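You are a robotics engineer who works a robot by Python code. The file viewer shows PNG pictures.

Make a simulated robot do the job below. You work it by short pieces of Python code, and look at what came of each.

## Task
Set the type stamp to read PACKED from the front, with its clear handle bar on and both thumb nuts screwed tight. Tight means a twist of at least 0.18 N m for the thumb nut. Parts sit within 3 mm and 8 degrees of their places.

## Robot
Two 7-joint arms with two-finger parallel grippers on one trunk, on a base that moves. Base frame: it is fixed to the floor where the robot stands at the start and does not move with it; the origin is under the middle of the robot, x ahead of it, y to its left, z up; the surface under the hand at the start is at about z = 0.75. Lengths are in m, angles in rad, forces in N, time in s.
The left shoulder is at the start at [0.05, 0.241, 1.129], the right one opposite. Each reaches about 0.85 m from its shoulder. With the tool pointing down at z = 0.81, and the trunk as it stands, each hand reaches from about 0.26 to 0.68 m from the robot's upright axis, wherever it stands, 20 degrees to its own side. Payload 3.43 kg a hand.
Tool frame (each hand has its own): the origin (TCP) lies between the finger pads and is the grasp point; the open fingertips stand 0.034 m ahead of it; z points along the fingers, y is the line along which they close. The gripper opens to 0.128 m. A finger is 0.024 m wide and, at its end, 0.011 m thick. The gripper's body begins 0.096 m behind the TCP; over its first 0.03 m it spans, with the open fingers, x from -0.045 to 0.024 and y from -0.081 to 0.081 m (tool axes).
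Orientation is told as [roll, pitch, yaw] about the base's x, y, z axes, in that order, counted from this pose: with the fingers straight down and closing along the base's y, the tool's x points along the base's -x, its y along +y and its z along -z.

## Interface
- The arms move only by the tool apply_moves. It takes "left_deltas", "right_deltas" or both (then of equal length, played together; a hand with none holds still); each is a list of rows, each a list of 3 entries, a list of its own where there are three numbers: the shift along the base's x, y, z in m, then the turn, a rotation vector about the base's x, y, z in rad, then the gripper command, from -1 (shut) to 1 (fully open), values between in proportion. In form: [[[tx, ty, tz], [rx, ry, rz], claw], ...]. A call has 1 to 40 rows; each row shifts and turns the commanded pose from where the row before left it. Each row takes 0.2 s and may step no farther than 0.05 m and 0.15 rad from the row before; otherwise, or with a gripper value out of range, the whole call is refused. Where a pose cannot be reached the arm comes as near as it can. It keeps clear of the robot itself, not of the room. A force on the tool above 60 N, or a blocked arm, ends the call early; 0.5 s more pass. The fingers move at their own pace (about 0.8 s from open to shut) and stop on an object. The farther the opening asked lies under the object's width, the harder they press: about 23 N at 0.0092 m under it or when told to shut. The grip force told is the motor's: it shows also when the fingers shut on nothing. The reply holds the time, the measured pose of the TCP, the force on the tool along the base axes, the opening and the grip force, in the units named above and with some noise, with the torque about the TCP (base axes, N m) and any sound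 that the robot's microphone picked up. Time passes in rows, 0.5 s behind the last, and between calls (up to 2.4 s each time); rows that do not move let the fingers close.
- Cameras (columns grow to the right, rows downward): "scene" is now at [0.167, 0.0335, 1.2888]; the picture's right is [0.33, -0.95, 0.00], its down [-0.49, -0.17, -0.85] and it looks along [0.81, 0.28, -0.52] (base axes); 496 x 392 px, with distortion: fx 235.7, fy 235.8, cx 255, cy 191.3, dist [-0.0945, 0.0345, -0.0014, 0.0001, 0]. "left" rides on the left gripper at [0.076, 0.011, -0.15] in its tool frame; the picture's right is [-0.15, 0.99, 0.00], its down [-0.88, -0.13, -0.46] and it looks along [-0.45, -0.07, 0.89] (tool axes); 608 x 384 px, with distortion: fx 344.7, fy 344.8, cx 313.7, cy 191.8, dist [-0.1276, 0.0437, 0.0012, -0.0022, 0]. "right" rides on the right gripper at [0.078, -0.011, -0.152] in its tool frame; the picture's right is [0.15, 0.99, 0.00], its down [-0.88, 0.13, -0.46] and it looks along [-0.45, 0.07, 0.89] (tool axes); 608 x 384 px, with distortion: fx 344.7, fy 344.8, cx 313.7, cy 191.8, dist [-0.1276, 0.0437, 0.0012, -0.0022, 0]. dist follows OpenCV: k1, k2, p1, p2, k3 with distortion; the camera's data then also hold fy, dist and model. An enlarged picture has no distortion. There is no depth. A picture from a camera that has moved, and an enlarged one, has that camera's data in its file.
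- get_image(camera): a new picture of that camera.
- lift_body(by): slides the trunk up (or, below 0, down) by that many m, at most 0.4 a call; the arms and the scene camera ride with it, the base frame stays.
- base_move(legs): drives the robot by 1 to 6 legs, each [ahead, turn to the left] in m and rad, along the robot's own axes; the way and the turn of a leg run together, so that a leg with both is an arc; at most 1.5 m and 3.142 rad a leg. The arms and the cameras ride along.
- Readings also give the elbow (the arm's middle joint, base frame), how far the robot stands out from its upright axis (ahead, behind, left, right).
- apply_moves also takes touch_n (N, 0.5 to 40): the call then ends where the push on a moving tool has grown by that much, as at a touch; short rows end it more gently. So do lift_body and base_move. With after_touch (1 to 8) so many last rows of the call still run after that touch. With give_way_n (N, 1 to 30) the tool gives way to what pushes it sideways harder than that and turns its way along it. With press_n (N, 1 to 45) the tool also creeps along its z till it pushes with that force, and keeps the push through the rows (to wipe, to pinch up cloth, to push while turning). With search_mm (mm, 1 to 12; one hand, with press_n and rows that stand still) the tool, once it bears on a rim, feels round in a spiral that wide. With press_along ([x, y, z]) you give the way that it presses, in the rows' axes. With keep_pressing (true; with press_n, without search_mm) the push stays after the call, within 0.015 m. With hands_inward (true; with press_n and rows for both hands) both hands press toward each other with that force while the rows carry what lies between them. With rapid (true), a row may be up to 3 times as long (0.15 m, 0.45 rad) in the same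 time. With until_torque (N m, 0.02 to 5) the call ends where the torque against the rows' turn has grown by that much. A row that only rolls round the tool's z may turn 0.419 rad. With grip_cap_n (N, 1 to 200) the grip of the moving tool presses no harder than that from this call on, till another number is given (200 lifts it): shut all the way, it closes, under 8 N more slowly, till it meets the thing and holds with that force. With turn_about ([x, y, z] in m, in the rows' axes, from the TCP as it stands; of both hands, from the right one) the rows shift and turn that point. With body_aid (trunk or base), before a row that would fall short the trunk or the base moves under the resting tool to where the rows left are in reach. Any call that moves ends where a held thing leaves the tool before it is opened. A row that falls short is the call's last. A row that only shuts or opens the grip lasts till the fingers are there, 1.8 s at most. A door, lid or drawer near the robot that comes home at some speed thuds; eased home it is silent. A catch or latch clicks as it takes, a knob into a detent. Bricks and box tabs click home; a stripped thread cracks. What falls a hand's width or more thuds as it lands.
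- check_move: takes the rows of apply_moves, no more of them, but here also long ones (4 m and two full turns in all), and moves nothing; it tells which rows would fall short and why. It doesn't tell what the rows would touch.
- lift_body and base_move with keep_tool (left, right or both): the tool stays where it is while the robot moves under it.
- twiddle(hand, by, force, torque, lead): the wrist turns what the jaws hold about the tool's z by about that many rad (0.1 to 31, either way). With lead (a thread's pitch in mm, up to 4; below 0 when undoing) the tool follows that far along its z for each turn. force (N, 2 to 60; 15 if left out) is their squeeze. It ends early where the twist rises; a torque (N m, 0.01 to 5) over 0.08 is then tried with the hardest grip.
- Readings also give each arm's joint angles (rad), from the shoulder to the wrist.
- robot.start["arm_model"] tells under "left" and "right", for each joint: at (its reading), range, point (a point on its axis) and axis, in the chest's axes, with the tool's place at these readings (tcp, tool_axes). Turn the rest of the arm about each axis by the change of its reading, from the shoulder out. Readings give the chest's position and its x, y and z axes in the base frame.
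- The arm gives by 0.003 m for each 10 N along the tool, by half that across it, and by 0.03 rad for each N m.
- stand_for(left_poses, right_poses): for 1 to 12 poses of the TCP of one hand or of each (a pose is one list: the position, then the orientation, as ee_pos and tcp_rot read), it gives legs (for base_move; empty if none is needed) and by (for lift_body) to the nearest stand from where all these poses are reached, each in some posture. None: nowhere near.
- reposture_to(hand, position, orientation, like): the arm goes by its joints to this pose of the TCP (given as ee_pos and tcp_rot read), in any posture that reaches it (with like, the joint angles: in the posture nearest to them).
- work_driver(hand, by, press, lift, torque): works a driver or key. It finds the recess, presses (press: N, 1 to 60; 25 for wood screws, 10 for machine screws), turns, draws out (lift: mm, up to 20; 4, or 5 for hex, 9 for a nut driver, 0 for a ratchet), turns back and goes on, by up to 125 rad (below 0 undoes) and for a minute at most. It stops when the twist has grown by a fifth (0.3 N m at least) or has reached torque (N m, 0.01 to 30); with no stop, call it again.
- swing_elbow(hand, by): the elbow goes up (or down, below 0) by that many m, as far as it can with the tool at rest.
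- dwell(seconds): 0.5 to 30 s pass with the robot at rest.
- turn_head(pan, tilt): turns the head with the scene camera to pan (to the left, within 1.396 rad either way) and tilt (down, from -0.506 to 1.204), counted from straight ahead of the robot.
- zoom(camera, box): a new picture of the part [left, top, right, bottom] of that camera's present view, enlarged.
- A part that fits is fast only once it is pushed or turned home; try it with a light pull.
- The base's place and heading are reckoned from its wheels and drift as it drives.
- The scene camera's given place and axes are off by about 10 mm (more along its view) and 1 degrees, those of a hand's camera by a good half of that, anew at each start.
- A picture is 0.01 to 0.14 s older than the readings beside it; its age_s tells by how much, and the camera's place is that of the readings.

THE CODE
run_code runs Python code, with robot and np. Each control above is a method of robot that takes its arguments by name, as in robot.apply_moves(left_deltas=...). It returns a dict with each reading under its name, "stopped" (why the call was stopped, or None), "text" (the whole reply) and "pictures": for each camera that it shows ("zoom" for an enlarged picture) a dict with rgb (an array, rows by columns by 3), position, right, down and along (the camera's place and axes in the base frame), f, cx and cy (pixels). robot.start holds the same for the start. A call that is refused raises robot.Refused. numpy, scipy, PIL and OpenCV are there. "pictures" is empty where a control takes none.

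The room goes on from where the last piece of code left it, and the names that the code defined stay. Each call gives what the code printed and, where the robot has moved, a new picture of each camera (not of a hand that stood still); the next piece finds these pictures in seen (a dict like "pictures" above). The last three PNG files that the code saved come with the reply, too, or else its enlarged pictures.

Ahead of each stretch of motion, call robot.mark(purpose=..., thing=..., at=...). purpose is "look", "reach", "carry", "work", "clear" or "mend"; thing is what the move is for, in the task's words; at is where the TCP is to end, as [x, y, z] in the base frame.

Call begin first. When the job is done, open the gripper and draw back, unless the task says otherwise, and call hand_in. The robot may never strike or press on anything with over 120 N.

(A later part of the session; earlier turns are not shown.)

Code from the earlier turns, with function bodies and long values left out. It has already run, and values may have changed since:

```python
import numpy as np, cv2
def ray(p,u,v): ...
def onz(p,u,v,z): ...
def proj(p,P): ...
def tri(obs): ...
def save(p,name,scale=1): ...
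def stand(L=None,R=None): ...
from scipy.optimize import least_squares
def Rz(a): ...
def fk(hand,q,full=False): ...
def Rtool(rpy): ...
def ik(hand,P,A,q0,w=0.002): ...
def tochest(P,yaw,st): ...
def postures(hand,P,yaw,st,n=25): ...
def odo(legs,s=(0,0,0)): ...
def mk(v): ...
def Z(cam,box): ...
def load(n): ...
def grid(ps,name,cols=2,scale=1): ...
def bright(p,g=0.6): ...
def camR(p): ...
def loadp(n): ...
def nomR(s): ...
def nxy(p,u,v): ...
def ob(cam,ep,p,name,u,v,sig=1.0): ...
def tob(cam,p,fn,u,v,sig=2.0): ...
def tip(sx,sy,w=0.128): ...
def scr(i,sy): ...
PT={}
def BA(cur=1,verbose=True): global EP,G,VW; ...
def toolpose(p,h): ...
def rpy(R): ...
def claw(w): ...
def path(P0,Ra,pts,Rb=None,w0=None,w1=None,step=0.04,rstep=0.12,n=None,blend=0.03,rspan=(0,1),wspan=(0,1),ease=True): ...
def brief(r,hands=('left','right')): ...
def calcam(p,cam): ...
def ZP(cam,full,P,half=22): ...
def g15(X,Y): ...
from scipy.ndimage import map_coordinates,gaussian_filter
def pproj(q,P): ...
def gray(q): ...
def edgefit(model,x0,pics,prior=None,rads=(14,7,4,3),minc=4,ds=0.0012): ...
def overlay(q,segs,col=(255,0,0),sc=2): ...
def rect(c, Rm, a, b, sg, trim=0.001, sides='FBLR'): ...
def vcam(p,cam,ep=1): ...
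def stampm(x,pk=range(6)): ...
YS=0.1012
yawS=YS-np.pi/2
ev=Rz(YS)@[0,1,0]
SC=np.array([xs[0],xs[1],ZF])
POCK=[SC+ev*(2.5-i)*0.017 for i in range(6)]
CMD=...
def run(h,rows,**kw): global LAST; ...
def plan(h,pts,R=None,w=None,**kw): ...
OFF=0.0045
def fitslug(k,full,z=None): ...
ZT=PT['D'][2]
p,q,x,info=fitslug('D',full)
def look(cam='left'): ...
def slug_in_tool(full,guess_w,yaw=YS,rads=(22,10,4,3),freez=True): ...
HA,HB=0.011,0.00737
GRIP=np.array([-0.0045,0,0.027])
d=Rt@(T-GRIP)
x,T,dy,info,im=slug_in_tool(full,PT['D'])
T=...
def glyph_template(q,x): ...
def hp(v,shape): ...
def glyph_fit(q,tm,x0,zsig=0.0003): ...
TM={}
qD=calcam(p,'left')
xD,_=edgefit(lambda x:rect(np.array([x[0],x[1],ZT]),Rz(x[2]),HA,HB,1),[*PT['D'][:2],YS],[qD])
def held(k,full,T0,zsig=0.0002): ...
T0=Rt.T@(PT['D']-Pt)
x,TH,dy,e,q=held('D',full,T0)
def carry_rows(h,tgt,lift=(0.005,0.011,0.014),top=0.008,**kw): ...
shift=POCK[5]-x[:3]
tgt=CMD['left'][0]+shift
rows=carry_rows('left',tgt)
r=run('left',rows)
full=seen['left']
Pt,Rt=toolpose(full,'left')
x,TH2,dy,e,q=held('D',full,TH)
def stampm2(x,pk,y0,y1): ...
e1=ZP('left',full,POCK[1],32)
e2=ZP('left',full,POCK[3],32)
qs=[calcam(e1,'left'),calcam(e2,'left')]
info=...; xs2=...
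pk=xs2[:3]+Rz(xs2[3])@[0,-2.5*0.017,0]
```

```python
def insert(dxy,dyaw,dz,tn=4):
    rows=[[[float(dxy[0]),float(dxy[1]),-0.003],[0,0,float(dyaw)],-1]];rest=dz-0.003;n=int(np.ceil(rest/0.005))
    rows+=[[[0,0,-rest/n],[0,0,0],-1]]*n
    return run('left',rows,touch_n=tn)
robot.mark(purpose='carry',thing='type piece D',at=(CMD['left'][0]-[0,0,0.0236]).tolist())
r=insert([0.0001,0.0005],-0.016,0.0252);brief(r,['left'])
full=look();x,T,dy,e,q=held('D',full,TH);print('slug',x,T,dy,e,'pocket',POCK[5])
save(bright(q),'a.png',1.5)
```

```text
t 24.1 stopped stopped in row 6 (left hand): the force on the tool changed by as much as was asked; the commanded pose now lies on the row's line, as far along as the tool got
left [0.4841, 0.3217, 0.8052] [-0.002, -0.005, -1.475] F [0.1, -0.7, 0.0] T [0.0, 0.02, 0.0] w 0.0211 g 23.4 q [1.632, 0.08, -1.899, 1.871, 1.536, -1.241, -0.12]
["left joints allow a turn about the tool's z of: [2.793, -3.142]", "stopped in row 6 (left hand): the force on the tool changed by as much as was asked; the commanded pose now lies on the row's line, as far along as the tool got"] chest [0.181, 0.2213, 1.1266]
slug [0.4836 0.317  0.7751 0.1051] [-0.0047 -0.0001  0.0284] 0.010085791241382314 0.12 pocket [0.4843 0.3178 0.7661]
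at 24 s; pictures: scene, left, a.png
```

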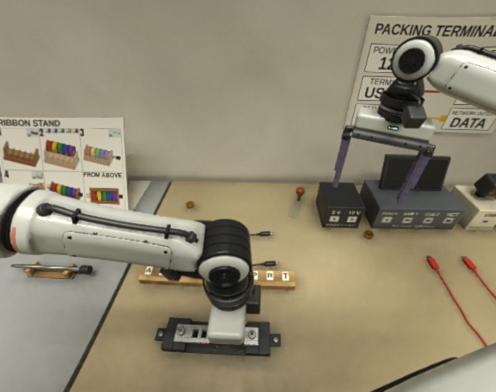

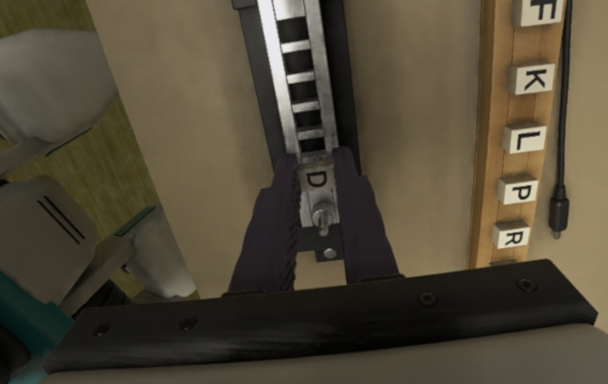

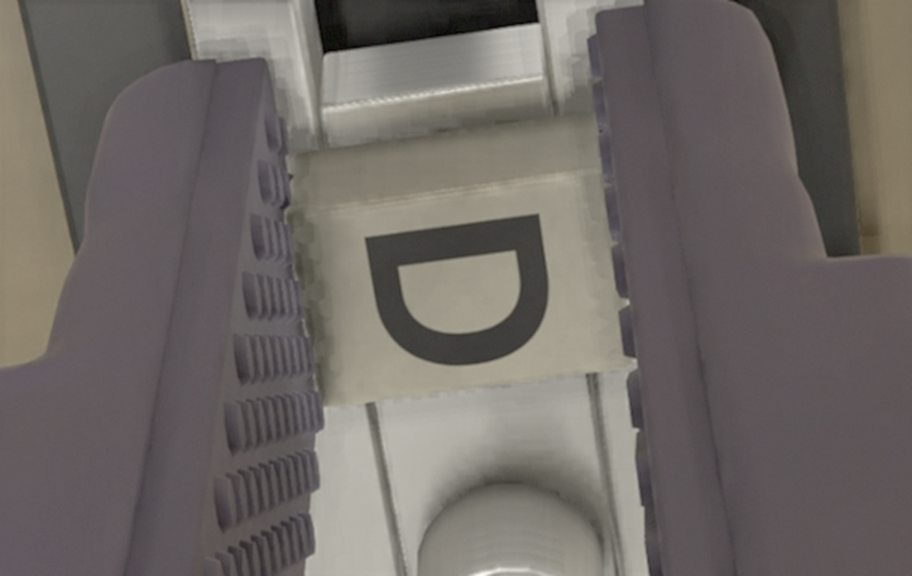

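```python
CMD['left'][1]=Rz(-0.016)@CMD['left'][1];CMD['left'][0]=np.array([0.4843,0.3218,0.8045])
def insert(dxy,dyaw,dz,tn=4):
    P0,Rb,_=CMD['left'];P0=P0.copy()
    rows=[[[float(dxy[0]),float(dxy[1]),-0.003],[0,0,float(dyaw)],-1]];rest=dz-0.003;n=int(np.ceil(rest/0.005))
    rows+=[[[0,0,-rest/n],[0,0,0],-1]]*n
    r=run('left',rows,touch_n=tn)
    if r['stopped']:
        CMD['left'][1]=Rz(dyaw)@Rb;CMD['left'][0][:2]=P0[:2]+dxy
    return r
def to_next(k,prev):
    robot.mark(purpose='clear',thing='type piece '+prev,at=(CMD['left'][0]+[0,0,0.03]).tolist())
    tgt=PT[k]+ev*OFF+[0,-0.0008,0];tgt[2]=0.829
    r=run('left',[[[0,0,0],[0,0,0],claw(0.038)]])
    robot.mark(purpose='reach',thing='type piece '+k,at=tgt.tolist())
    r=run('left',carry_rows('left',tgt,lift=(0.012,0.018),Rb=Rtool([0,0,yawS])));brief(r,['left'])
def aim_grip(k):
    full=look();p=ZP('left',full,PT[k],32);q=calcam(p,'left')
    m=lambda x:rect(np.array([x[0],x[1],ZT]),Rz(x[2]),HA,HB,1)
    x,info=edgefit(m,[*PT[k][:2],YS],[q],rads=(22,10,4,3));c=np.array([x[0],x[1],ZT]);TM[k]=glyph_template(q,np.r_[c,x[2]])
    Pt,Rt=toolpose(full,'left');T=Rt.T@(c-Pt);dy=x[2]-np.pi/2-rpy(Rt)[2]-0.005
    print(k,'seen',x,info,'in tool',T,'dyaw',dy)
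    return Rt@(T-GRIP),dy,info,overlay(q,m(x),sc=1)
to_next('E','D')
d,dy,info,im=aim_grip('E');print(d);save(im,'a.png')
```

```text
t 27.0 stopped None
left [0.6018, 0.4513, 0.8295] [-0.001, 0.002, -1.47] F [0.4, 0.2, -0.5] T [-0.01, 0.01, -0.01] w 0.0377 g 0.1 q [1.623, 0.243, -1.836, 1.463, 1.651, -1.328, -0.696]
["left joints allow a turn about the tool's z of: [2.269, -3.665]"] chest [0.1811, 0.2219, 1.1265]
E seen [0.6029 0.4457 0.106 ] {'n': 52, 'inl': 0.71, 'med': 0.46} in tool [-0.0053 -0.      0.0529] dyaw -0.0023471383423728743
[-0.     -0.0008 -0.0259]
at 27 s; pictures: scene, left, a.png
```

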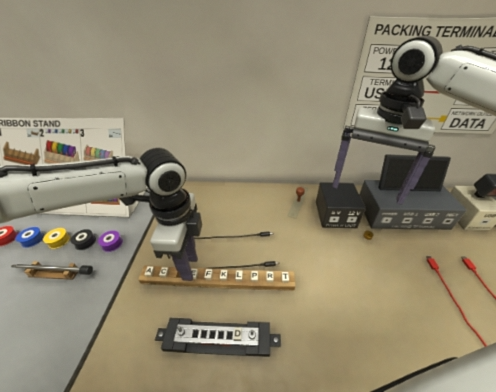

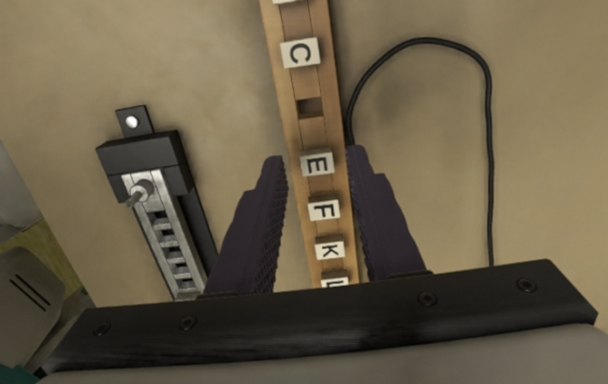

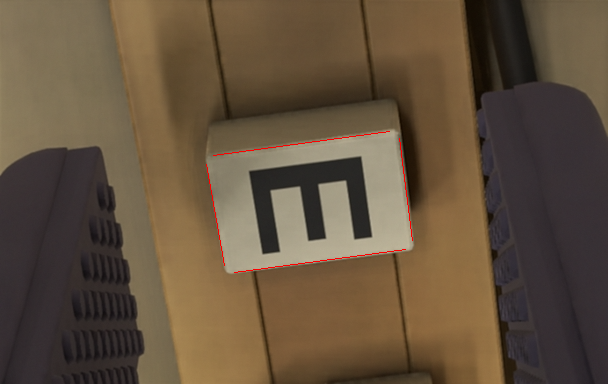

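```python
def aim_grip(k):
    full=look();p=ZP('left',full,PT[k],32);q=calcam(p,'left')
    m=lambda x:rect(x[:3],Rz(x[3]),0.0110,0.00740,1)
    x,info=edgefit(m,[*PT[k][:2],ZT,YS],[q],prior=np.array([1,1,0.0006,1]),rads=(22,10,4,3));c=x[:3];TM[k]=glyph_template(q,x)
    Pt,Rt=toolpose(full,'left');T=Rt.T@(c-Pt);dy=x[3]-np.pi/2-rpy(Rt)[2]-0.005
    print(k,'seen',x,info,'in tool',T,'dyaw',dy)
    return Rt@(T-GRIP),dy,info,overlay(q,m(x),sc=1)
def grip_carry(k,i,d,dy):
    global TH
    tgt=CMD['left'][0]+d
    robot.mark(purpose='reach',thing='type piece '+k,at=tgt.tolist())
    r=run('left',plan('left',[tgt],Rz(dy)@CMD['left'][1],n=3)+[[[0,0,0],[0,0,0],-1]]);brief(r,['left'])
    assert r['stopped'] is None and 0.019<r['left_width']<0.023
    full=look();x,TH,dyh,e,q=held(k,full,GRIP,0.002);print('held',x,TH,dyh,e)
    assert e<0.3
    shift=POCK[i]-PT[k];shift[2]=0.023;shift[:2]+=(0.0001,0.0004)
    tgt=CMD['left'][0]+shift
    robot.mark(purpose='carry',thing='type piece '+k,at=tgt.tolist())
    r=run('left',carry_rows('left',tgt,Rb=Rz(-0.008)@CMD['left'][1]));brief(r,['left'])
def stampm3(x,i):
    c=x[:3];Rm=Rz(x[3]);o=[];P=lambda a,b:c+Rm@[a,b,0]
    yi=(2.5-i)*0.017
    for s in (-1,1): o.append((P(s*0.0157,yi+0.022),P(s*0.0157,min(0.078,yi+0.075)),1,c))
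    for j in range(max(0,i-4),i): o+=rect(P(0,(2.5-j)*0.017),Rm,0.0082,0.0062,-1,sides='LR')
    o+=rect(P(0,yi),Rm,0.0082,0.0062,-1,sides='L',trim=0.002)
    return o
def aim_pocket(k,i):
    full=look();x,T,dy,e,q=held(k,full,TH,0.001)
    qs=[calcam(ZP('left',full,POCK[i]+ev*a,32),'left') for a in (0.02,0.055)]
    xs2,info=edgefit(lambda x:stampm3(x,i),[*SC,YS],qs,prior=np.array([1,1,0.0004,1]),rads=(16,8,4,3))
    pk=xs2[:3]+Rz(xs2[3])@[0,(2.5-i)*0.017,0];diff=pk-x[:3]
    print('slug',x,T,e,'stamp',xs2,info,'diff',diff,'dyaw',xs2[3]-x[3])
    sh=rect(x[:3]-[0,0,0.024],Rz(x[3]),0.0075,0.0055,0,trim=0,sides='L')
    grid([overlay(qq,stampm3(xs2,i),sc=1) for qq in qs]+[overlay(bright(q),sh,sc=1)],'a.png',cols=3)
    return diff,xs2[3]-x[3]
d,dy,info,im=aim_grip('E');grip_carry('E',4,d,dy);diff,dyaw=aim_pocket('E',4)
```

```text
E seen [0.603  0.4465 0.7777 0.1045] {'n': 52, 'inl': 0.92, 'med': 0.26} in tool [-0.0045  0.0001  0.0512] dyaw -0.0038271049362227317
t 28.6 stopped None
left [0.6008, 0.4492, 0.8055] [0.0, 0.002, -1.475] F [0.4, 0.5, 0.7] T [-0.01, -0.03, -0.02] w 0.0211 g 23.1 q [1.587, 0.229, -1.869, 1.443, 1.623, -1.283, -0.703]
["left joints allow a turn about the tool's z of: [2.269, -3.665]"] chest [0.1812, 0.222, 1.1288]
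held [0.6027 0.4457 0.7781 0.1044] [-0.0038  0.      0.027 ] 0.008857837856165673 0.09
t 30.9 stopped None
left [0.4808, 0.3376, 0.8288] [0.0, 0.002, -1.475] F [-0.7, -0.6, -0.7] T [0.03, -0.01, 0.0] w 0.0211 g 22.7 q [1.662, 0.141, -1.861, 1.925, 1.559, -1.283, -0.136]
["left joints allow a turn about the tool's z of: [2.793, -3.142]"] chest [0.1811, 0.222, 1.1293]
slug [0.4813 0.3352 0.7999 0.103 ] [-0.0038  0.      0.027 ] 0.07 stamp [0.4806 0.3615 0.7685 0.1015] {'n': 194, 'inl': 0.8, 'med': 0.36} diff [ 0.002   0.0009 -0.0314] dyaw -0.0015506323706456354
at 31 s; pictures: scene, left, a.png
```

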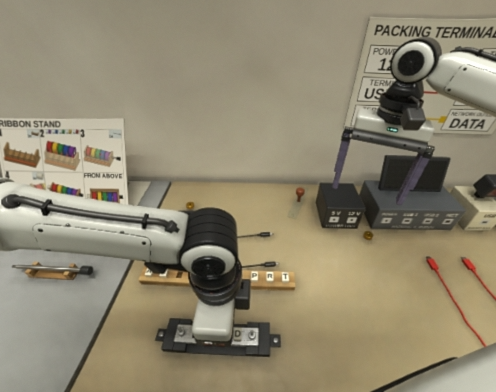

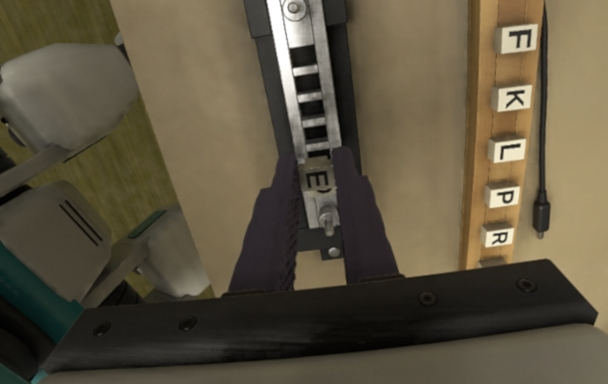

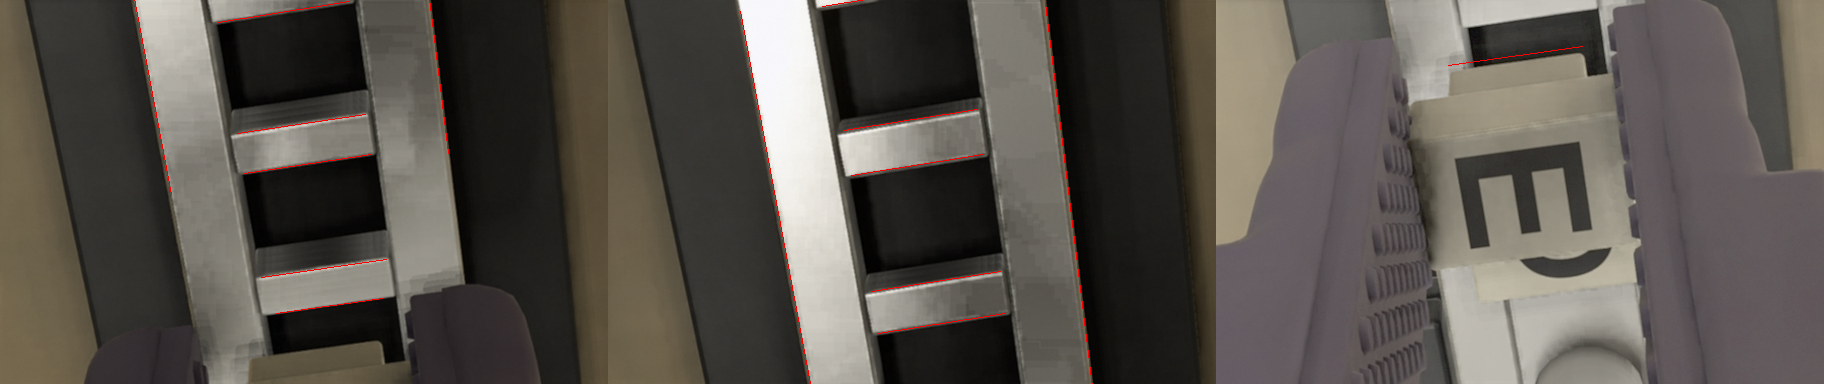

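```python
def seat(k,i,diff,dyaw):
    robot.mark(purpose='carry',thing='type piece '+k,at=(CMD['left'][0]+diff+[0,0,0.01]).tolist())
    if np.abs(diff[:2]).max()>0.0012:
        dz=max(0.002,-diff[2]-0.0255)
        r=run('left',[[[float(diff[0]),float(diff[1]),-float(dz)],[0,0,float(dyaw)],-1]])
        diff,dyaw=aim_pocket(k,i)
    r=insert(diff[:2],dyaw,-diff[2]-0.010+0.0025);brief(r,['left'])
    full=look();x,T,dy,e,q=held(k,full,TH,0.001);print('seated',x,T,e,'pocket',POCK[i])
    save(bright(q),'b.png',1)
    return x
x=seat('E',4,diff,dyaw)
```

```text
slug [0.4847 0.3362 0.7958 0.0944] [-0.0038  0.      0.027 ] 0.07 stamp [0.4816 0.3611 0.77   0.1023] {'n': 203, 'inl': 0.78, 'med': 0.41} diff [-0.0005 -0.0005 -0.0258] dyaw 0.007975231734492716
t 33.3 stopped stopped in row 5 (left hand): the force on the tool changed by as much as was asked; the commanded pose now lies on the row's line, as far along as the tool got
left [0.4839, 0.3392, 0.8062] [-0.002, 0.002, -1.478] F [-1.1, -0.6, -0.2] T [-0.03, 0.05, -0.02] w 0.0211 g 22.5 q [1.618, 0.133, -1.895, 1.897, 1.513, -1.257, -0.141]
["left joints allow a turn about the tool's z of: [2.793, -3.142]", "stopped in row 5 (left hand): the force on the tool changed by as much as was asked; the commanded pose now lies on the row's line, as far along as the tool got"] chest [0.1811, 0.222, 1.1293]
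seated [0.4831 0.335  0.7789 0.1034] [-0.0038  0.      0.027 ] 0.05 pocket [0.4826 0.3347 0.7661]
at 33 s; pictures: scene, left, a.png, b.png
```

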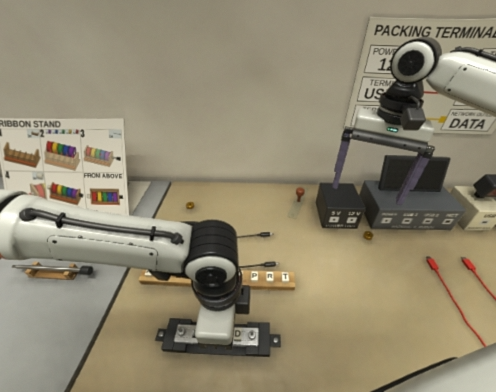

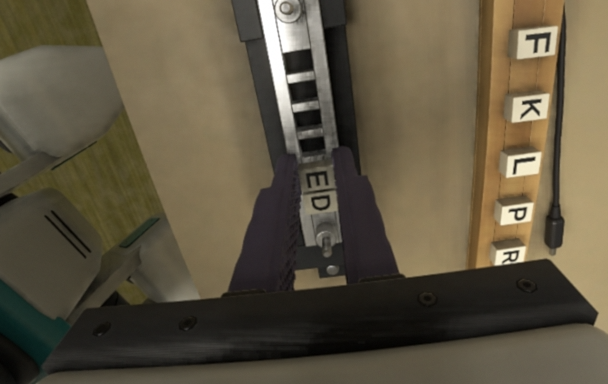

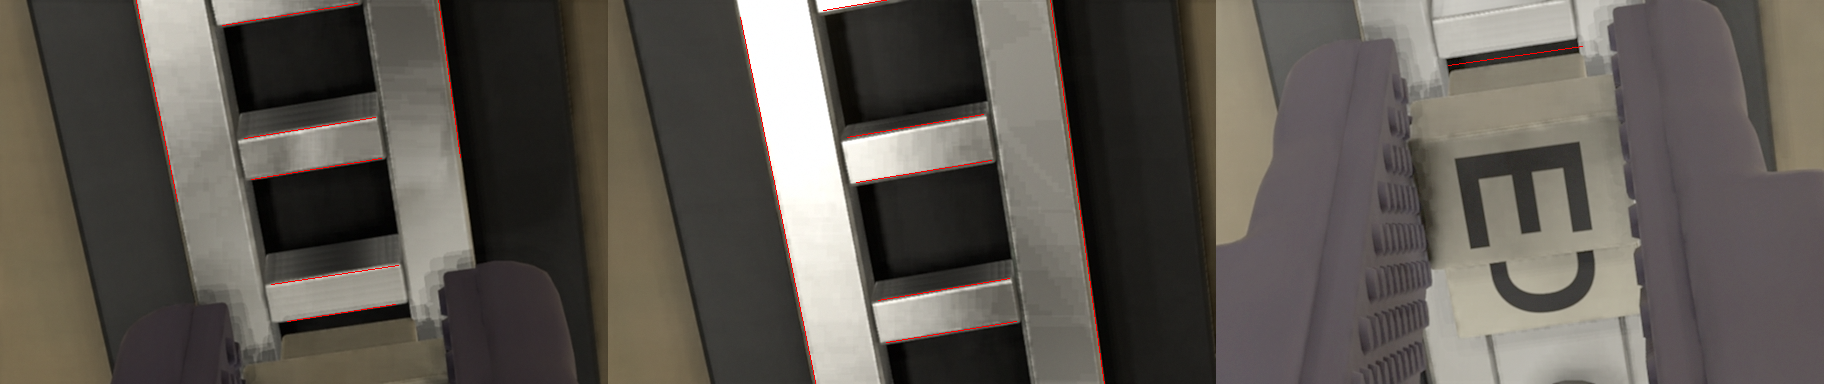

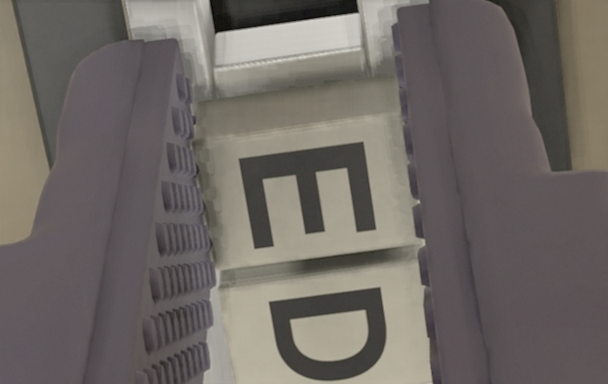

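```python
def grip_carry(k,i,d,dy):
    global TH
    tgt=CMD['left'][0]+d
    robot.mark(purpose='reach',thing='type piece '+k,at=tgt.tolist())
    r=run('left',plan('left',[tgt],Rz(dy)@CMD['left'][1],n=3)+[[[0,0,0],[0,0,0],-1]]);brief(r,['left'])
    assert r['stopped'] is None and 0.019<r['left_width']<0.023
    full=look();x,TH,dyh,e,q=held(k,full,GRIP,0.002);print('held',x,TH,dyh,e)
    assert e<0.3
    shift=POCK[i]-PT[k];shift[2]=0.018;shift[:2]+=(0.0007,0.0008)
    tgt=CMD['left'][0]+shift
    robot.mark(purpose='carry',thing='type piece '+k,at=tgt.tolist())
    r=run('left',carry_rows('left',tgt,Rb=Rz(-0.008)@CMD['left'][1]));brief(r,['left'])
to_next('K','E')
d,dy,info,im=aim_grip('K');assert info['inl']>0.6 and np.abs(d[:2]).max()<0.003
grip_carry('K',3,d,dy);diff,dyaw=aim_pocket('K',3)
```

```text
t 35.9 stopped None
left [0.6114, 0.3756, 0.8286] [0.001, 0.003, -1.469] F [0.1, -0.6, -0.9] T [-0.01, -0.01, 0.0] w 0.038 g 0.0 q [1.588, 0.054, -1.812, 1.374, 1.637, -1.342, -0.59]
["left joints allow a turn about the tool's z of: [2.269, -3.665]"] chest [0.1811, 0.2214, 1.1296]
K seen [0.6094 0.3764 0.7778 0.1017] {'n': 52, 'inl': 0.81, 'med': 0.2} in tool [-0.0013 -0.0013  0.0486] dyaw -0.006031855949926497
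Traceback (most recent call last):
  File "code38", line 15, in <module>
    d,dy,info,im=aim_grip('K');assert info['inl']>0.6 and np.abs(d[:2]).max()<0.003
                                      ^^^^^^^^^^^^^^^^^^^^^^^^^^^^^^^^^^^^^^^^^^^^^
AssertionError
at 36 s; pictures: scene, left, 281_zoom.png
```

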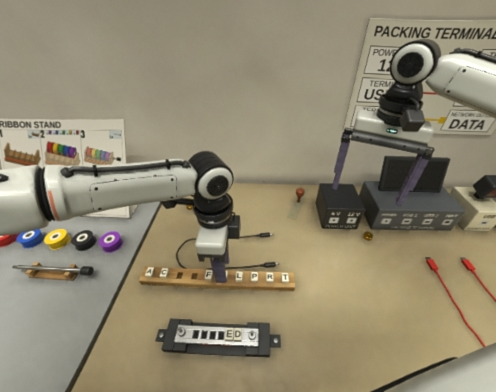

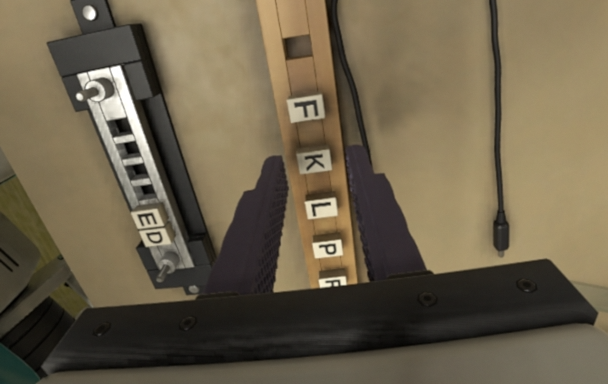

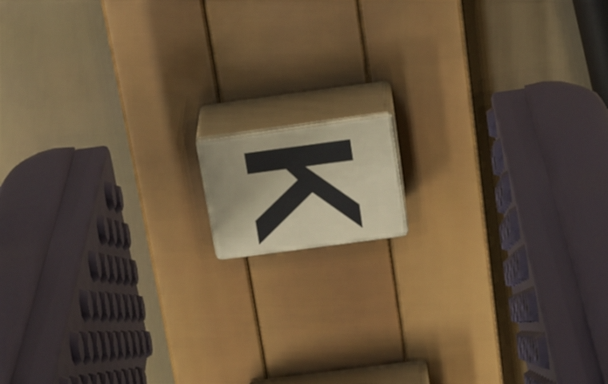

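```python
def to_next(k,prev,i):
    robot.mark(purpose='clear',thing='type piece '+prev,at=(CMD['left'][0]+[0,0,0.03]).tolist())
    tgt=CMD['left'][0]+PT[k]-POCK[i]-[0.0007,0.0008,0];tgt[2]=CMD['left'][0][2]+0.024
    r=run('left',[[[0,0,0],[0,0,0],claw(0.038)]])
    robot.mark(purpose='reach',thing='type piece '+k,at=tgt.tolist())
    r=run('left',carry_rows('left',tgt,lift=(0.012,0.018),Rb=Rz(0.005)@CMD['left'][1]));brief(r,['left'])
grip_carry('K',3,d,dy);diff,dyaw=aim_pocket('K',3)
```

```text
t 37.6 stopped None
left [0.6088, 0.3812, 0.8064] [0.002, 0.001, -1.478] F [0.5, 0.6, 0.0] T [0.0, -0.01, 0.02] w 0.0209 g 23.2 q [1.552, 0.061, -1.831, 1.374, 1.602, -1.311, -0.599]
["left joints allow a turn about the tool's z of: [2.269, -3.665]"] chest [0.1812, 0.2214, 1.1296]
held [0.6095 0.3758 0.7794 0.1002] [-0.0055  0.0001  0.027 ] 0.006602614930371509 0.07
t 39.7 stopped None
left [0.4781, 0.3571, 0.8247] [0.001, 0.002, -1.484] F [-0.8, -1.3, -0.7] T [-0.02, -0.01, 0.0] w 0.0209 g 23.0 q [1.642, 0.209, -1.868, 1.953, 1.529, -1.285, -0.176]
["left joints allow a turn about the tool's z of: [2.793, -3.142]"] chest [0.1811, 0.2214, 1.1297]
slug [0.4796 0.3538 0.7974 0.0941] [-0.0055  0.0001  0.0271] 0.06 stamp [0.4806 0.3614 0.7697 0.1014] {'n': 190, 'inl': 0.82, 'med': 0.29} diff [ 0.0019 -0.0009 -0.0277] dyaw 0.00731798182122434
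at 40 s; pictures: scene, left, a.png
```

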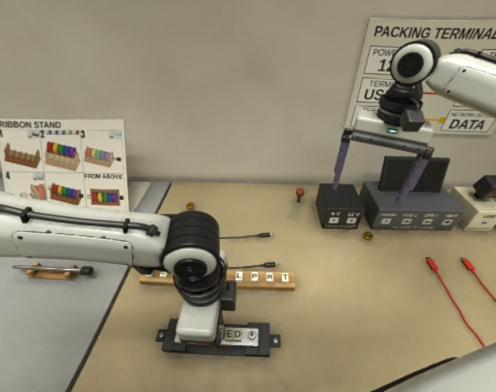

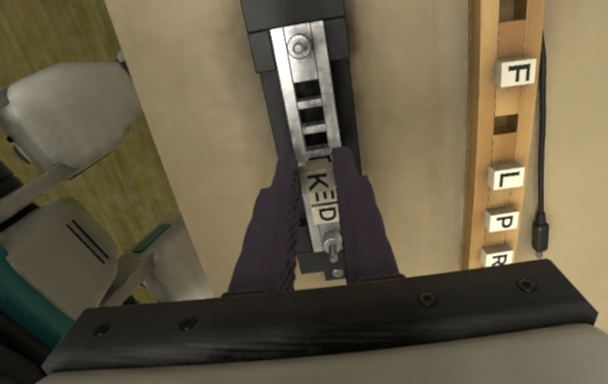

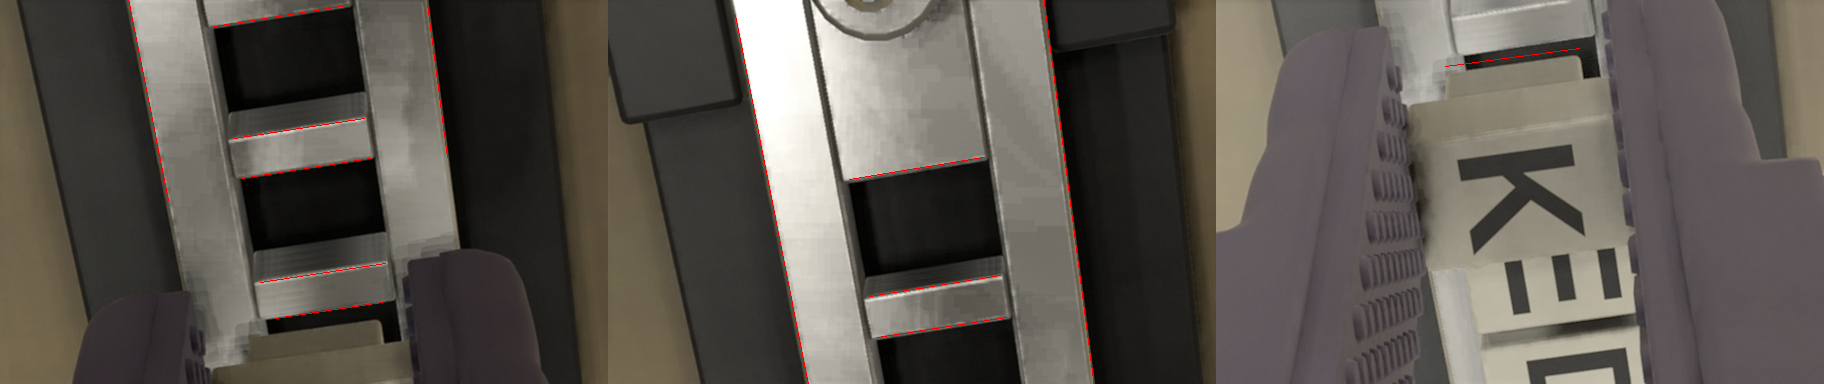

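```python
def seat(k,i,diff,dyaw):
    robot.mark(purpose='carry',thing='type piece '+k,at=(CMD['left'][0]+diff+[0,0,0.01]).tolist())
    r=insert(diff[:2]-[0.0004,0],dyaw,-diff[2]-0.010+0.0025);brief(r,['left'])
    full=look();x,T,dy,e,q=held(k,full,TH,0.001);print('seated',x,T,e,'pocket',POCK[i])
    save(bright(q),'b.png',1)
    return x
x=seat('K',3,diff,dyaw)
```

```text
t 41.4 stopped stopped in row 5 (left hand): the force on the tool changed by as much as was asked; the commanded pose now lies on the row's line, as far along as the tool got
left [0.4802, 0.3578, 0.8076] [0.003, 0.002, -1.475] F [-0.4, -0.1, 0.6] T [-0.02, -0.04, -0.03] w 0.0209 g 22.7 q [1.607, 0.199, -1.894, 1.93, 1.491, -1.264, -0.169]
["left joints allow a turn about the tool's z of: [2.793, -3.142]", "stopped in row 5 (left hand): the force on the tool changed by as much as was asked; the commanded pose now lies on the row's line, as far along as the tool got"] chest [0.1811, 0.2214, 1.1296]
seated [0.4813 0.3534 0.7786 0.1023] [-0.0055  0.0001  0.027 ] 0.05 pocket [0.4808 0.3516 0.7661]
at 41 s; pictures: scene, left, b.png
```

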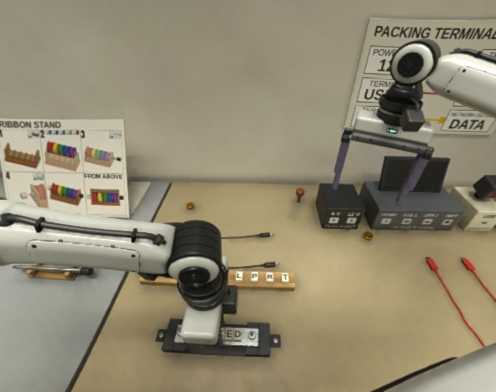

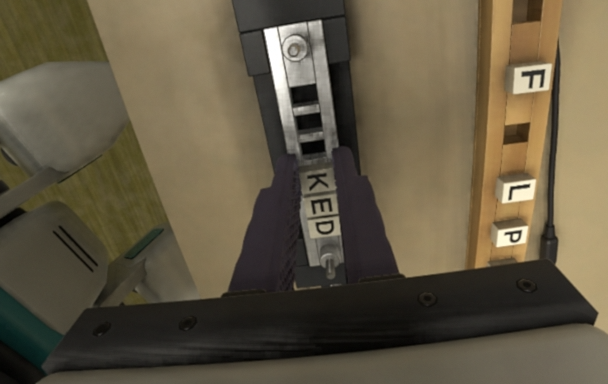

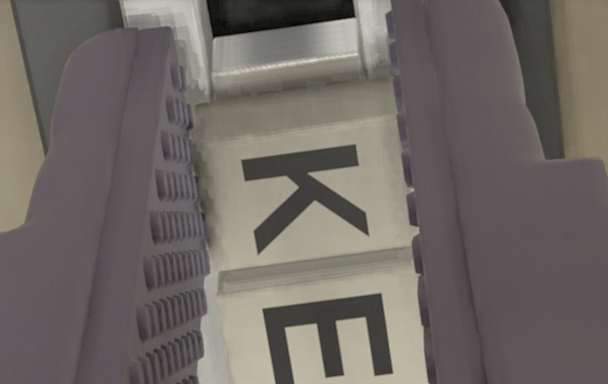

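```python
to_next('C','K',3)
d,dy,info,im=aim_grip('C');assert info['inl']>0.6 and np.abs(d[:2]).max()<0.005
grip_carry('C',2,d,dy);diff,dyaw=aim_pocket('C',2)
```

```text
t 44.5 stopped None
left [0.5942, 0.5239, 0.8309] [-0.001, 0.0, -1.477] F [-0.3, 0.5, 0.2] T [0.01, -0.04, -0.01] w 0.0383 g 0.1 q [1.607, 0.414, -1.826, 1.484, 1.627, -1.333, -0.848]
["left joints allow a turn about the tool's z of: [2.094, -3.84]"] chest [0.181, 0.2206, 1.1309]
C seen [0.5946 0.5178 0.7774 0.1051] {'n': 52, 'inl': 0.94, 'med': 0.36} in tool [-0.0066  0.0012  0.0534] dyaw 0.006895878284468919
t 46.1 stopped None
left [0.5951, 0.5219, 0.8051] [0.0, 0.0, -1.466] F [0.2, -0.7, -0.2] T [-0.02, 0.03, -0.02] w 0.0211 g 22.8 q [1.585, 0.387, -1.869, 1.457, 1.62, -1.283, -0.838]
["left joints allow a turn about the tool's z of: [2.094, -3.84]"] chest [0.1805, 0.2216, 1.1278]
held [0.5966 0.5188 0.7769 0.1075] [-0.0039 -0.      0.0269] 0.0023921202009189457 0.1
t 48.5 stopped None
left [0.4821, 0.3733, 0.822] [-0.002, 0.002, -1.474] F [0.1, -0.5, -0.7] T [0.01, -0.03, 0.01] w 0.0211 g 23.3 q [1.627, 0.251, -1.873, 1.953, 1.515, -1.285, -0.202]
["left joints allow a turn about the tool's z of: [2.793, -3.142]"] chest [0.1794, 0.2211, 1.1326]
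slug [0.48   0.3686 0.7937 0.1009] [-0.0039 -0.      0.0268] 0.07 stamp [0.479  0.36   0.7682 0.0968] {'n': 151, 'inl': 0.82, 'med': 0.27} diff [-0.0017 -0.0002 -0.0254] dyaw -0.004041387719484632
at 49 s; pictures: scene, left, a.png
```

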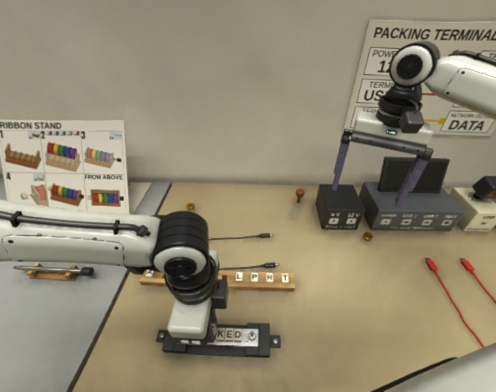

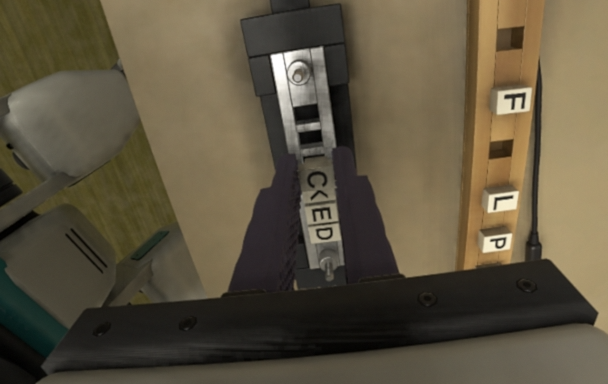

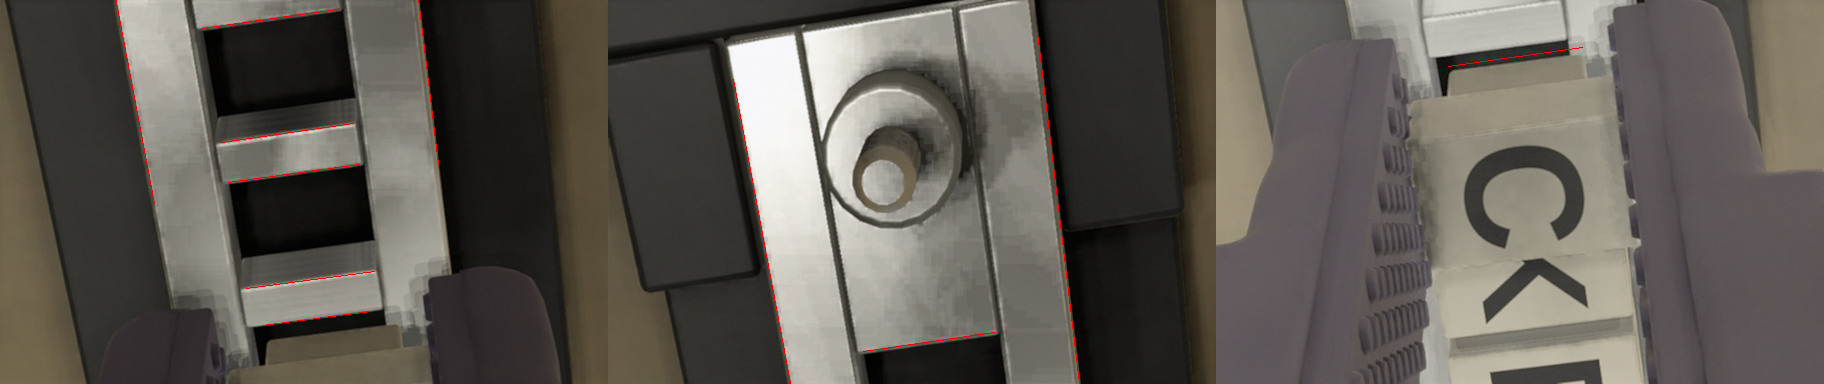

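```python
def insert(dxy,dyaw,dz,tn=4,d1=0.003):
    P0,Rb,_=CMD['left'];P0=P0.copy()
    rows=[[[float(dxy[0]),float(dxy[1]),-float(d1)],[0,0,float(dyaw)],-1]];rest=dz-d1;n=int(np.ceil(rest/0.005))
    rows+=[[[0,0,-rest/n],[0,0,0],-1]]*n
    r=run('left',rows,touch_n=tn)
    if r['stopped']:
        CMD['left'][1]=Rz(dyaw)@Rb;CMD['left'][0][:2]=P0[:2]+dxy
    return r
def seat(k,i,diff,dyaw):
    robot.mark(purpose='carry',thing='type piece '+k,at=(CMD['left'][0]+diff+[0,0,0.01]).tolist())
    gap=-diff[2]-0.022
    r=insert(diff[:2]*0.9,dyaw,-diff[2]-0.010+0.0028,d1=np.clip(gap-0.0027,0.0005,0.003));brief(r,['left'])
    full=look();x,T,dy,e,q=held(k,full,TH,0.001);print('seated',x,T,e,'pocket',POCK[i])
    save(bright(q),'b.png',1)
    return x
x=seat('C',2,diff,dyaw)
```

```text
t 49.8 stopped None
left [0.4794, 0.3722, 0.805] [-0.002, 0.002, -1.477] F [-0.4, -0.7, 2.1] T [-0.05, 0.03, -0.01] w 0.0211 g 23.0 q [1.595, 0.244, -1.899, 1.946, 1.473, -1.264, -0.194]
["left joints allow a turn about the tool's z of: [2.793, -3.142]"] chest [0.1794, 0.2211, 1.1326]
seated [0.4796 0.3694 0.7767 0.0976] [-0.0039 -0.      0.0268] 0.06 pocket [0.4791 0.3685 0.7661]
at 50 s; pictures: scene, left, b.png
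```

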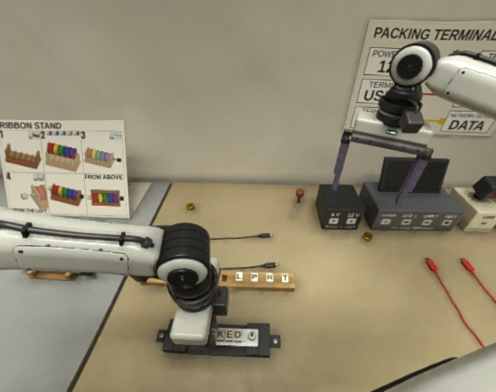

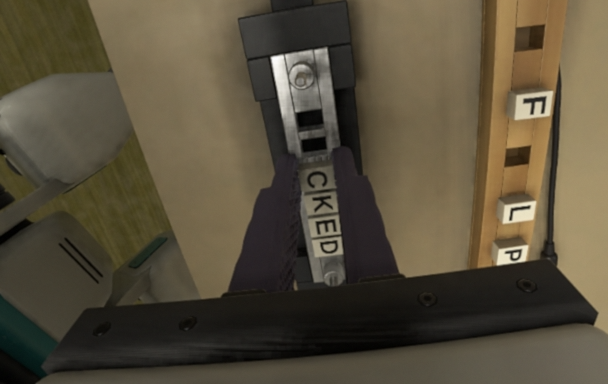

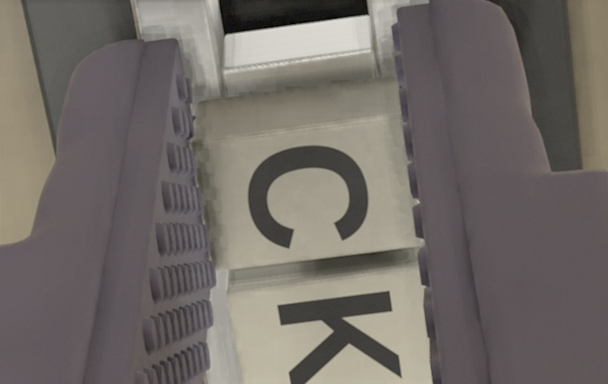

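```python
to_next('A','C',2)
d,dy,info,im=aim_grip('A');assert info['inl']>0.6 and np.abs(d[:2]).max()<0.005
grip_carry('A',1,d,dy);diff,dyaw=aim_pocket('A',1)
```

```text
t 53.1 stopped None
left [0.5911, 0.5587, 0.829] [-0.004, 0.0, -1.477] F [0.6, -0.5, -0.1] T [0.01, 0.0, 0.05] w 0.038 g 0.0 q [1.609, 0.475, -1.845, 1.463, 1.637, -1.323, -0.932]
["left joints allow a turn about the tool's z of: [1.92, -4.014]"] chest [0.1805, 0.2211, 1.1321]
A seen [0.5926 0.5542 0.778  0.1015] {'n': 52, 'inl': 0.88, 'med': 0.23} in tool [-0.0059  0.0008  0.0498] dyaw 0.0008650526476102803
t 54.7 stopped None
left [0.5915, 0.5578, 0.8054] [-0.004, 0.002, -1.469] F [-0.2, -0.2, -0.5] T [-0.03, 0.01, -0.02] w 0.0213 g 23.0 q [1.566, 0.457, -1.855, 1.44, 1.606, -1.29, -0.92]
["left joints allow a turn about the tool's z of: [1.92, -3.84]"] chest [0.1806, 0.2211, 1.1321]
held [0.5928 0.5534 0.7782 0.1016] [-0.0031  0.0001  0.0269] -0.0022337981054623146 0.11
t 57.4 stopped None
left [0.479, 0.3889, 0.823] [-0.002, -0.001, -1.473] F [-1.3, 0.2, -0.1] T [-0.01, 0.03, 0.01] w 0.0213 g 22.9 q [1.634, 0.304, -1.876, 1.977, 1.513, -1.283, -0.232]
["left joints allow a turn about the tool's z of: [2.618, -3.316]"] chest [0.1805, 0.2212, 1.1324]
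slug [0.4806 0.386  0.7956 0.0948] [-0.0031  0.0001  0.0269] 0.07 stamp [0.4819 0.3614 0.7694 0.0991] {'n': 94, 'inl': 0.89, 'med': 0.12} diff [-0.0012  0.0009 -0.0261] dyaw 0.00438607065888387
at 57 s; pictures: scene, left, a.png
```

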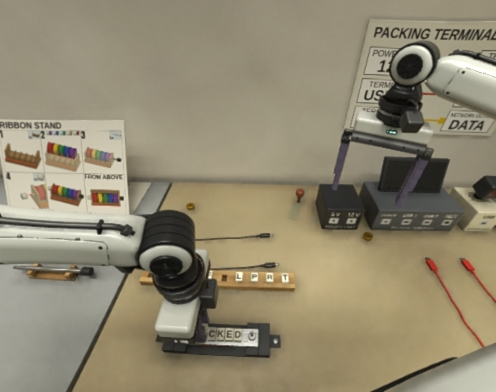

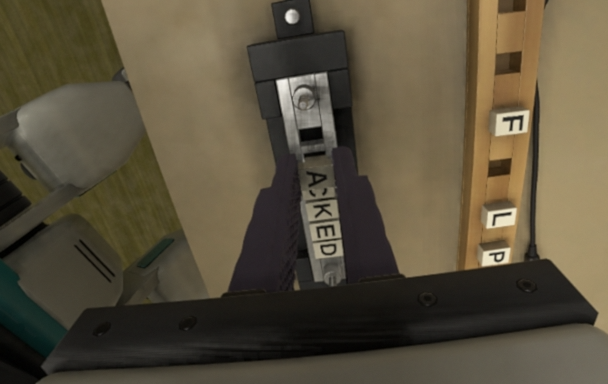

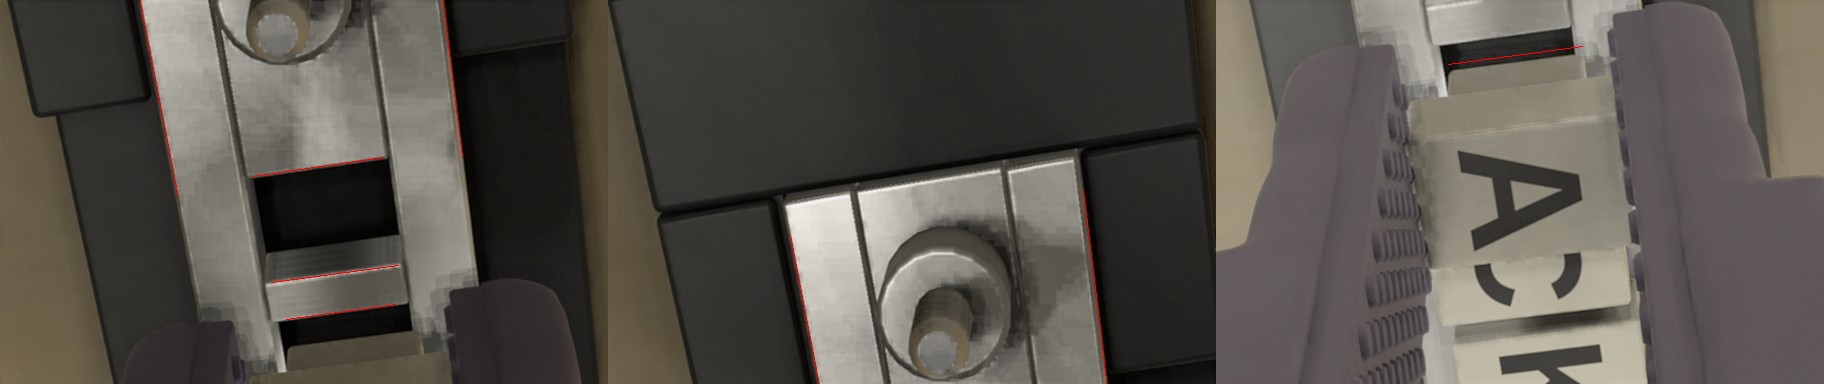

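```python
x=seat('A',1,diff,dyaw)
```

```text
t 59.2 stopped stopped in row 5 (left hand): the force on the tool changed by as much as was asked; the commanded pose now lies on the row's line, as far along as the tool got
left [0.476, 0.3887, 0.8063] [-0.002, -0.001, -1.475] F [-0.7, -0.7, 0.2] T [0.0, 0.03, 0.0] w 0.0213 g 22.8 q [1.6, 0.3, -1.902, 1.969, 1.471, -1.262, -0.229]
["left joints allow a turn about the tool's z of: [2.793, -3.491]", "stopped in row 5 (left hand): the force on the tool changed by as much as was asked; the commanded pose now lies on the row's line, as far along as the tool got"] chest [0.1805, 0.2211, 1.1324]
seated [0.4786 0.3874 0.7789 0.0953] [-0.0031  0.0001  0.0269] 0.06 pocket [0.4774 0.3854 0.7661]
at 59 s; pictures: scene, left, b.png
```

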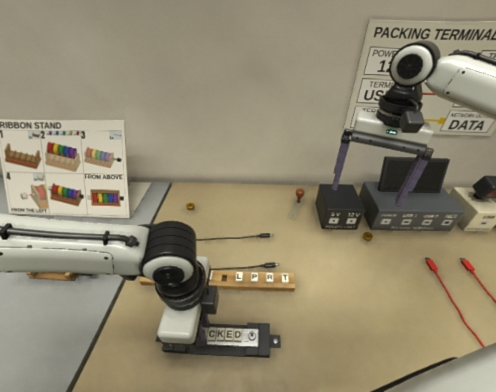

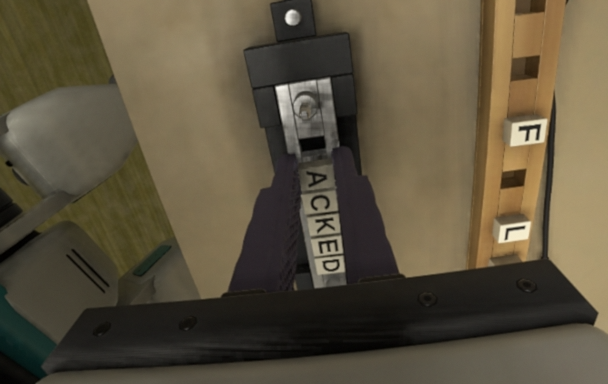

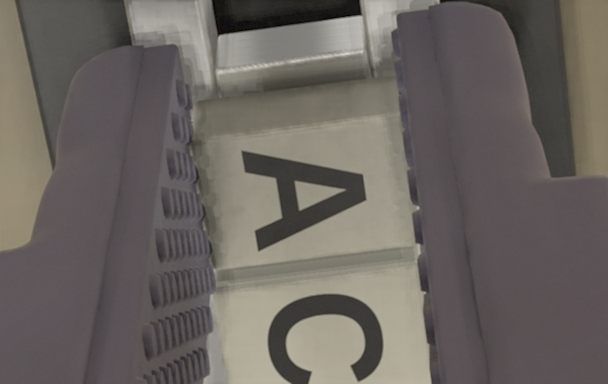

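```python
full=look();qs=[calcam(ZP('left',full,POCK[1]+ev*a,32),'left') for a in (0.02,0.045)]
def stampm4(x,i,yend):
    o=stampm3(x,i);c=x[:3];Rm=Rz(x[3]);P=lambda a,b:c+Rm@[a,b,0]
    return o+[(P(-0.014,yend),P(0.014,yend),1,c)]
xe,info=edgefit(lambda x:stampm4(x,1,x[4]),[0.481,0.3614,0.7692,YS,0.0814],qs,prior=np.array([1,1,0.0002,1,1]),rads=(16,8,4,3));print(xe,info);YEND=xe[4]
grid([overlay(qq,stampm4(xe,1,YEND),sc=1) for qq in qs],'c.png')
tgt=CMD['left'][0]+PT['P']-POCK[1];tgt[2]=0.829
print(robot.check_move(left_deltas=carry_rows('left',tgt,lift=(0.012,0.018)))['text'])
def aim_pocket(k,i):
    full=look();x,T,dy,e,q=held(k,full,TH,0.001)
    qs=[calcam(ZP('left',full,POCK[i]+ev*a,32),'left') for a in (0.015,0.035)]
    xs2,info=edgefit(lambda x:stampm4(x,i,YEND),[0.4808,0.3612,0.7692,YS],qs,prior=np.array([1,1,0.0003,1]),rads=(20,8,4,3))
    pk=xs2[:3]+Rz(xs2[3])@[0,(2.5-i)*0.017,0];diff=pk-x[:3]
    print('slug',x,T,e,'stamp',xs2,info,'diff',diff,'dyaw',xs2[3]-x[3])
    sh=rect(x[:3]-[0,0,0.024],Rz(x[3]),0.0075,0.0055,0,trim=0,sides='L')
    grid([overlay(qq,stampm4(xs2,i,YEND),sc=1) for qq in qs]+[overlay(bright(q),sh,sc=1)],'a.png',cols=3)
    return diff,xs2[3]-x[3]
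to_next('P','A',1)
d,dy,info,im=aim_grip('P');save(im,'b.png');print(d)
```

```text
[0.4812 0.362  0.7697 0.1001 0.0815] {'n': 119, 'inl': 0.86, 'med': 0.18}
every row is in reach
t 62.0 stopped None
left [0.6173, 0.3049, 0.8293] [-0.007, 0.002, -1.469] F [0.3, 0.3, -0.6] T [0.01, -0.03, 0.02] w 0.038 g 0.1 q [1.566, -0.141, -1.784, 1.232, 1.642, -1.374, -0.534]
["left joints allow a turn about the tool's z of: [2.443, -3.491]"] chest [0.1819, 0.221, 1.1301]
P seen [0.6167 0.3043 0.7785 0.103 ] {'n': 52, 'inl': 0.9, 'med': 0.13} in tool [-0.0023 -0.0007  0.0499] dyaw -0.005199317563102985
[-0.001   0.0021 -0.0229]
at 62 s; pictures: scene, left, c.png, b.png
```

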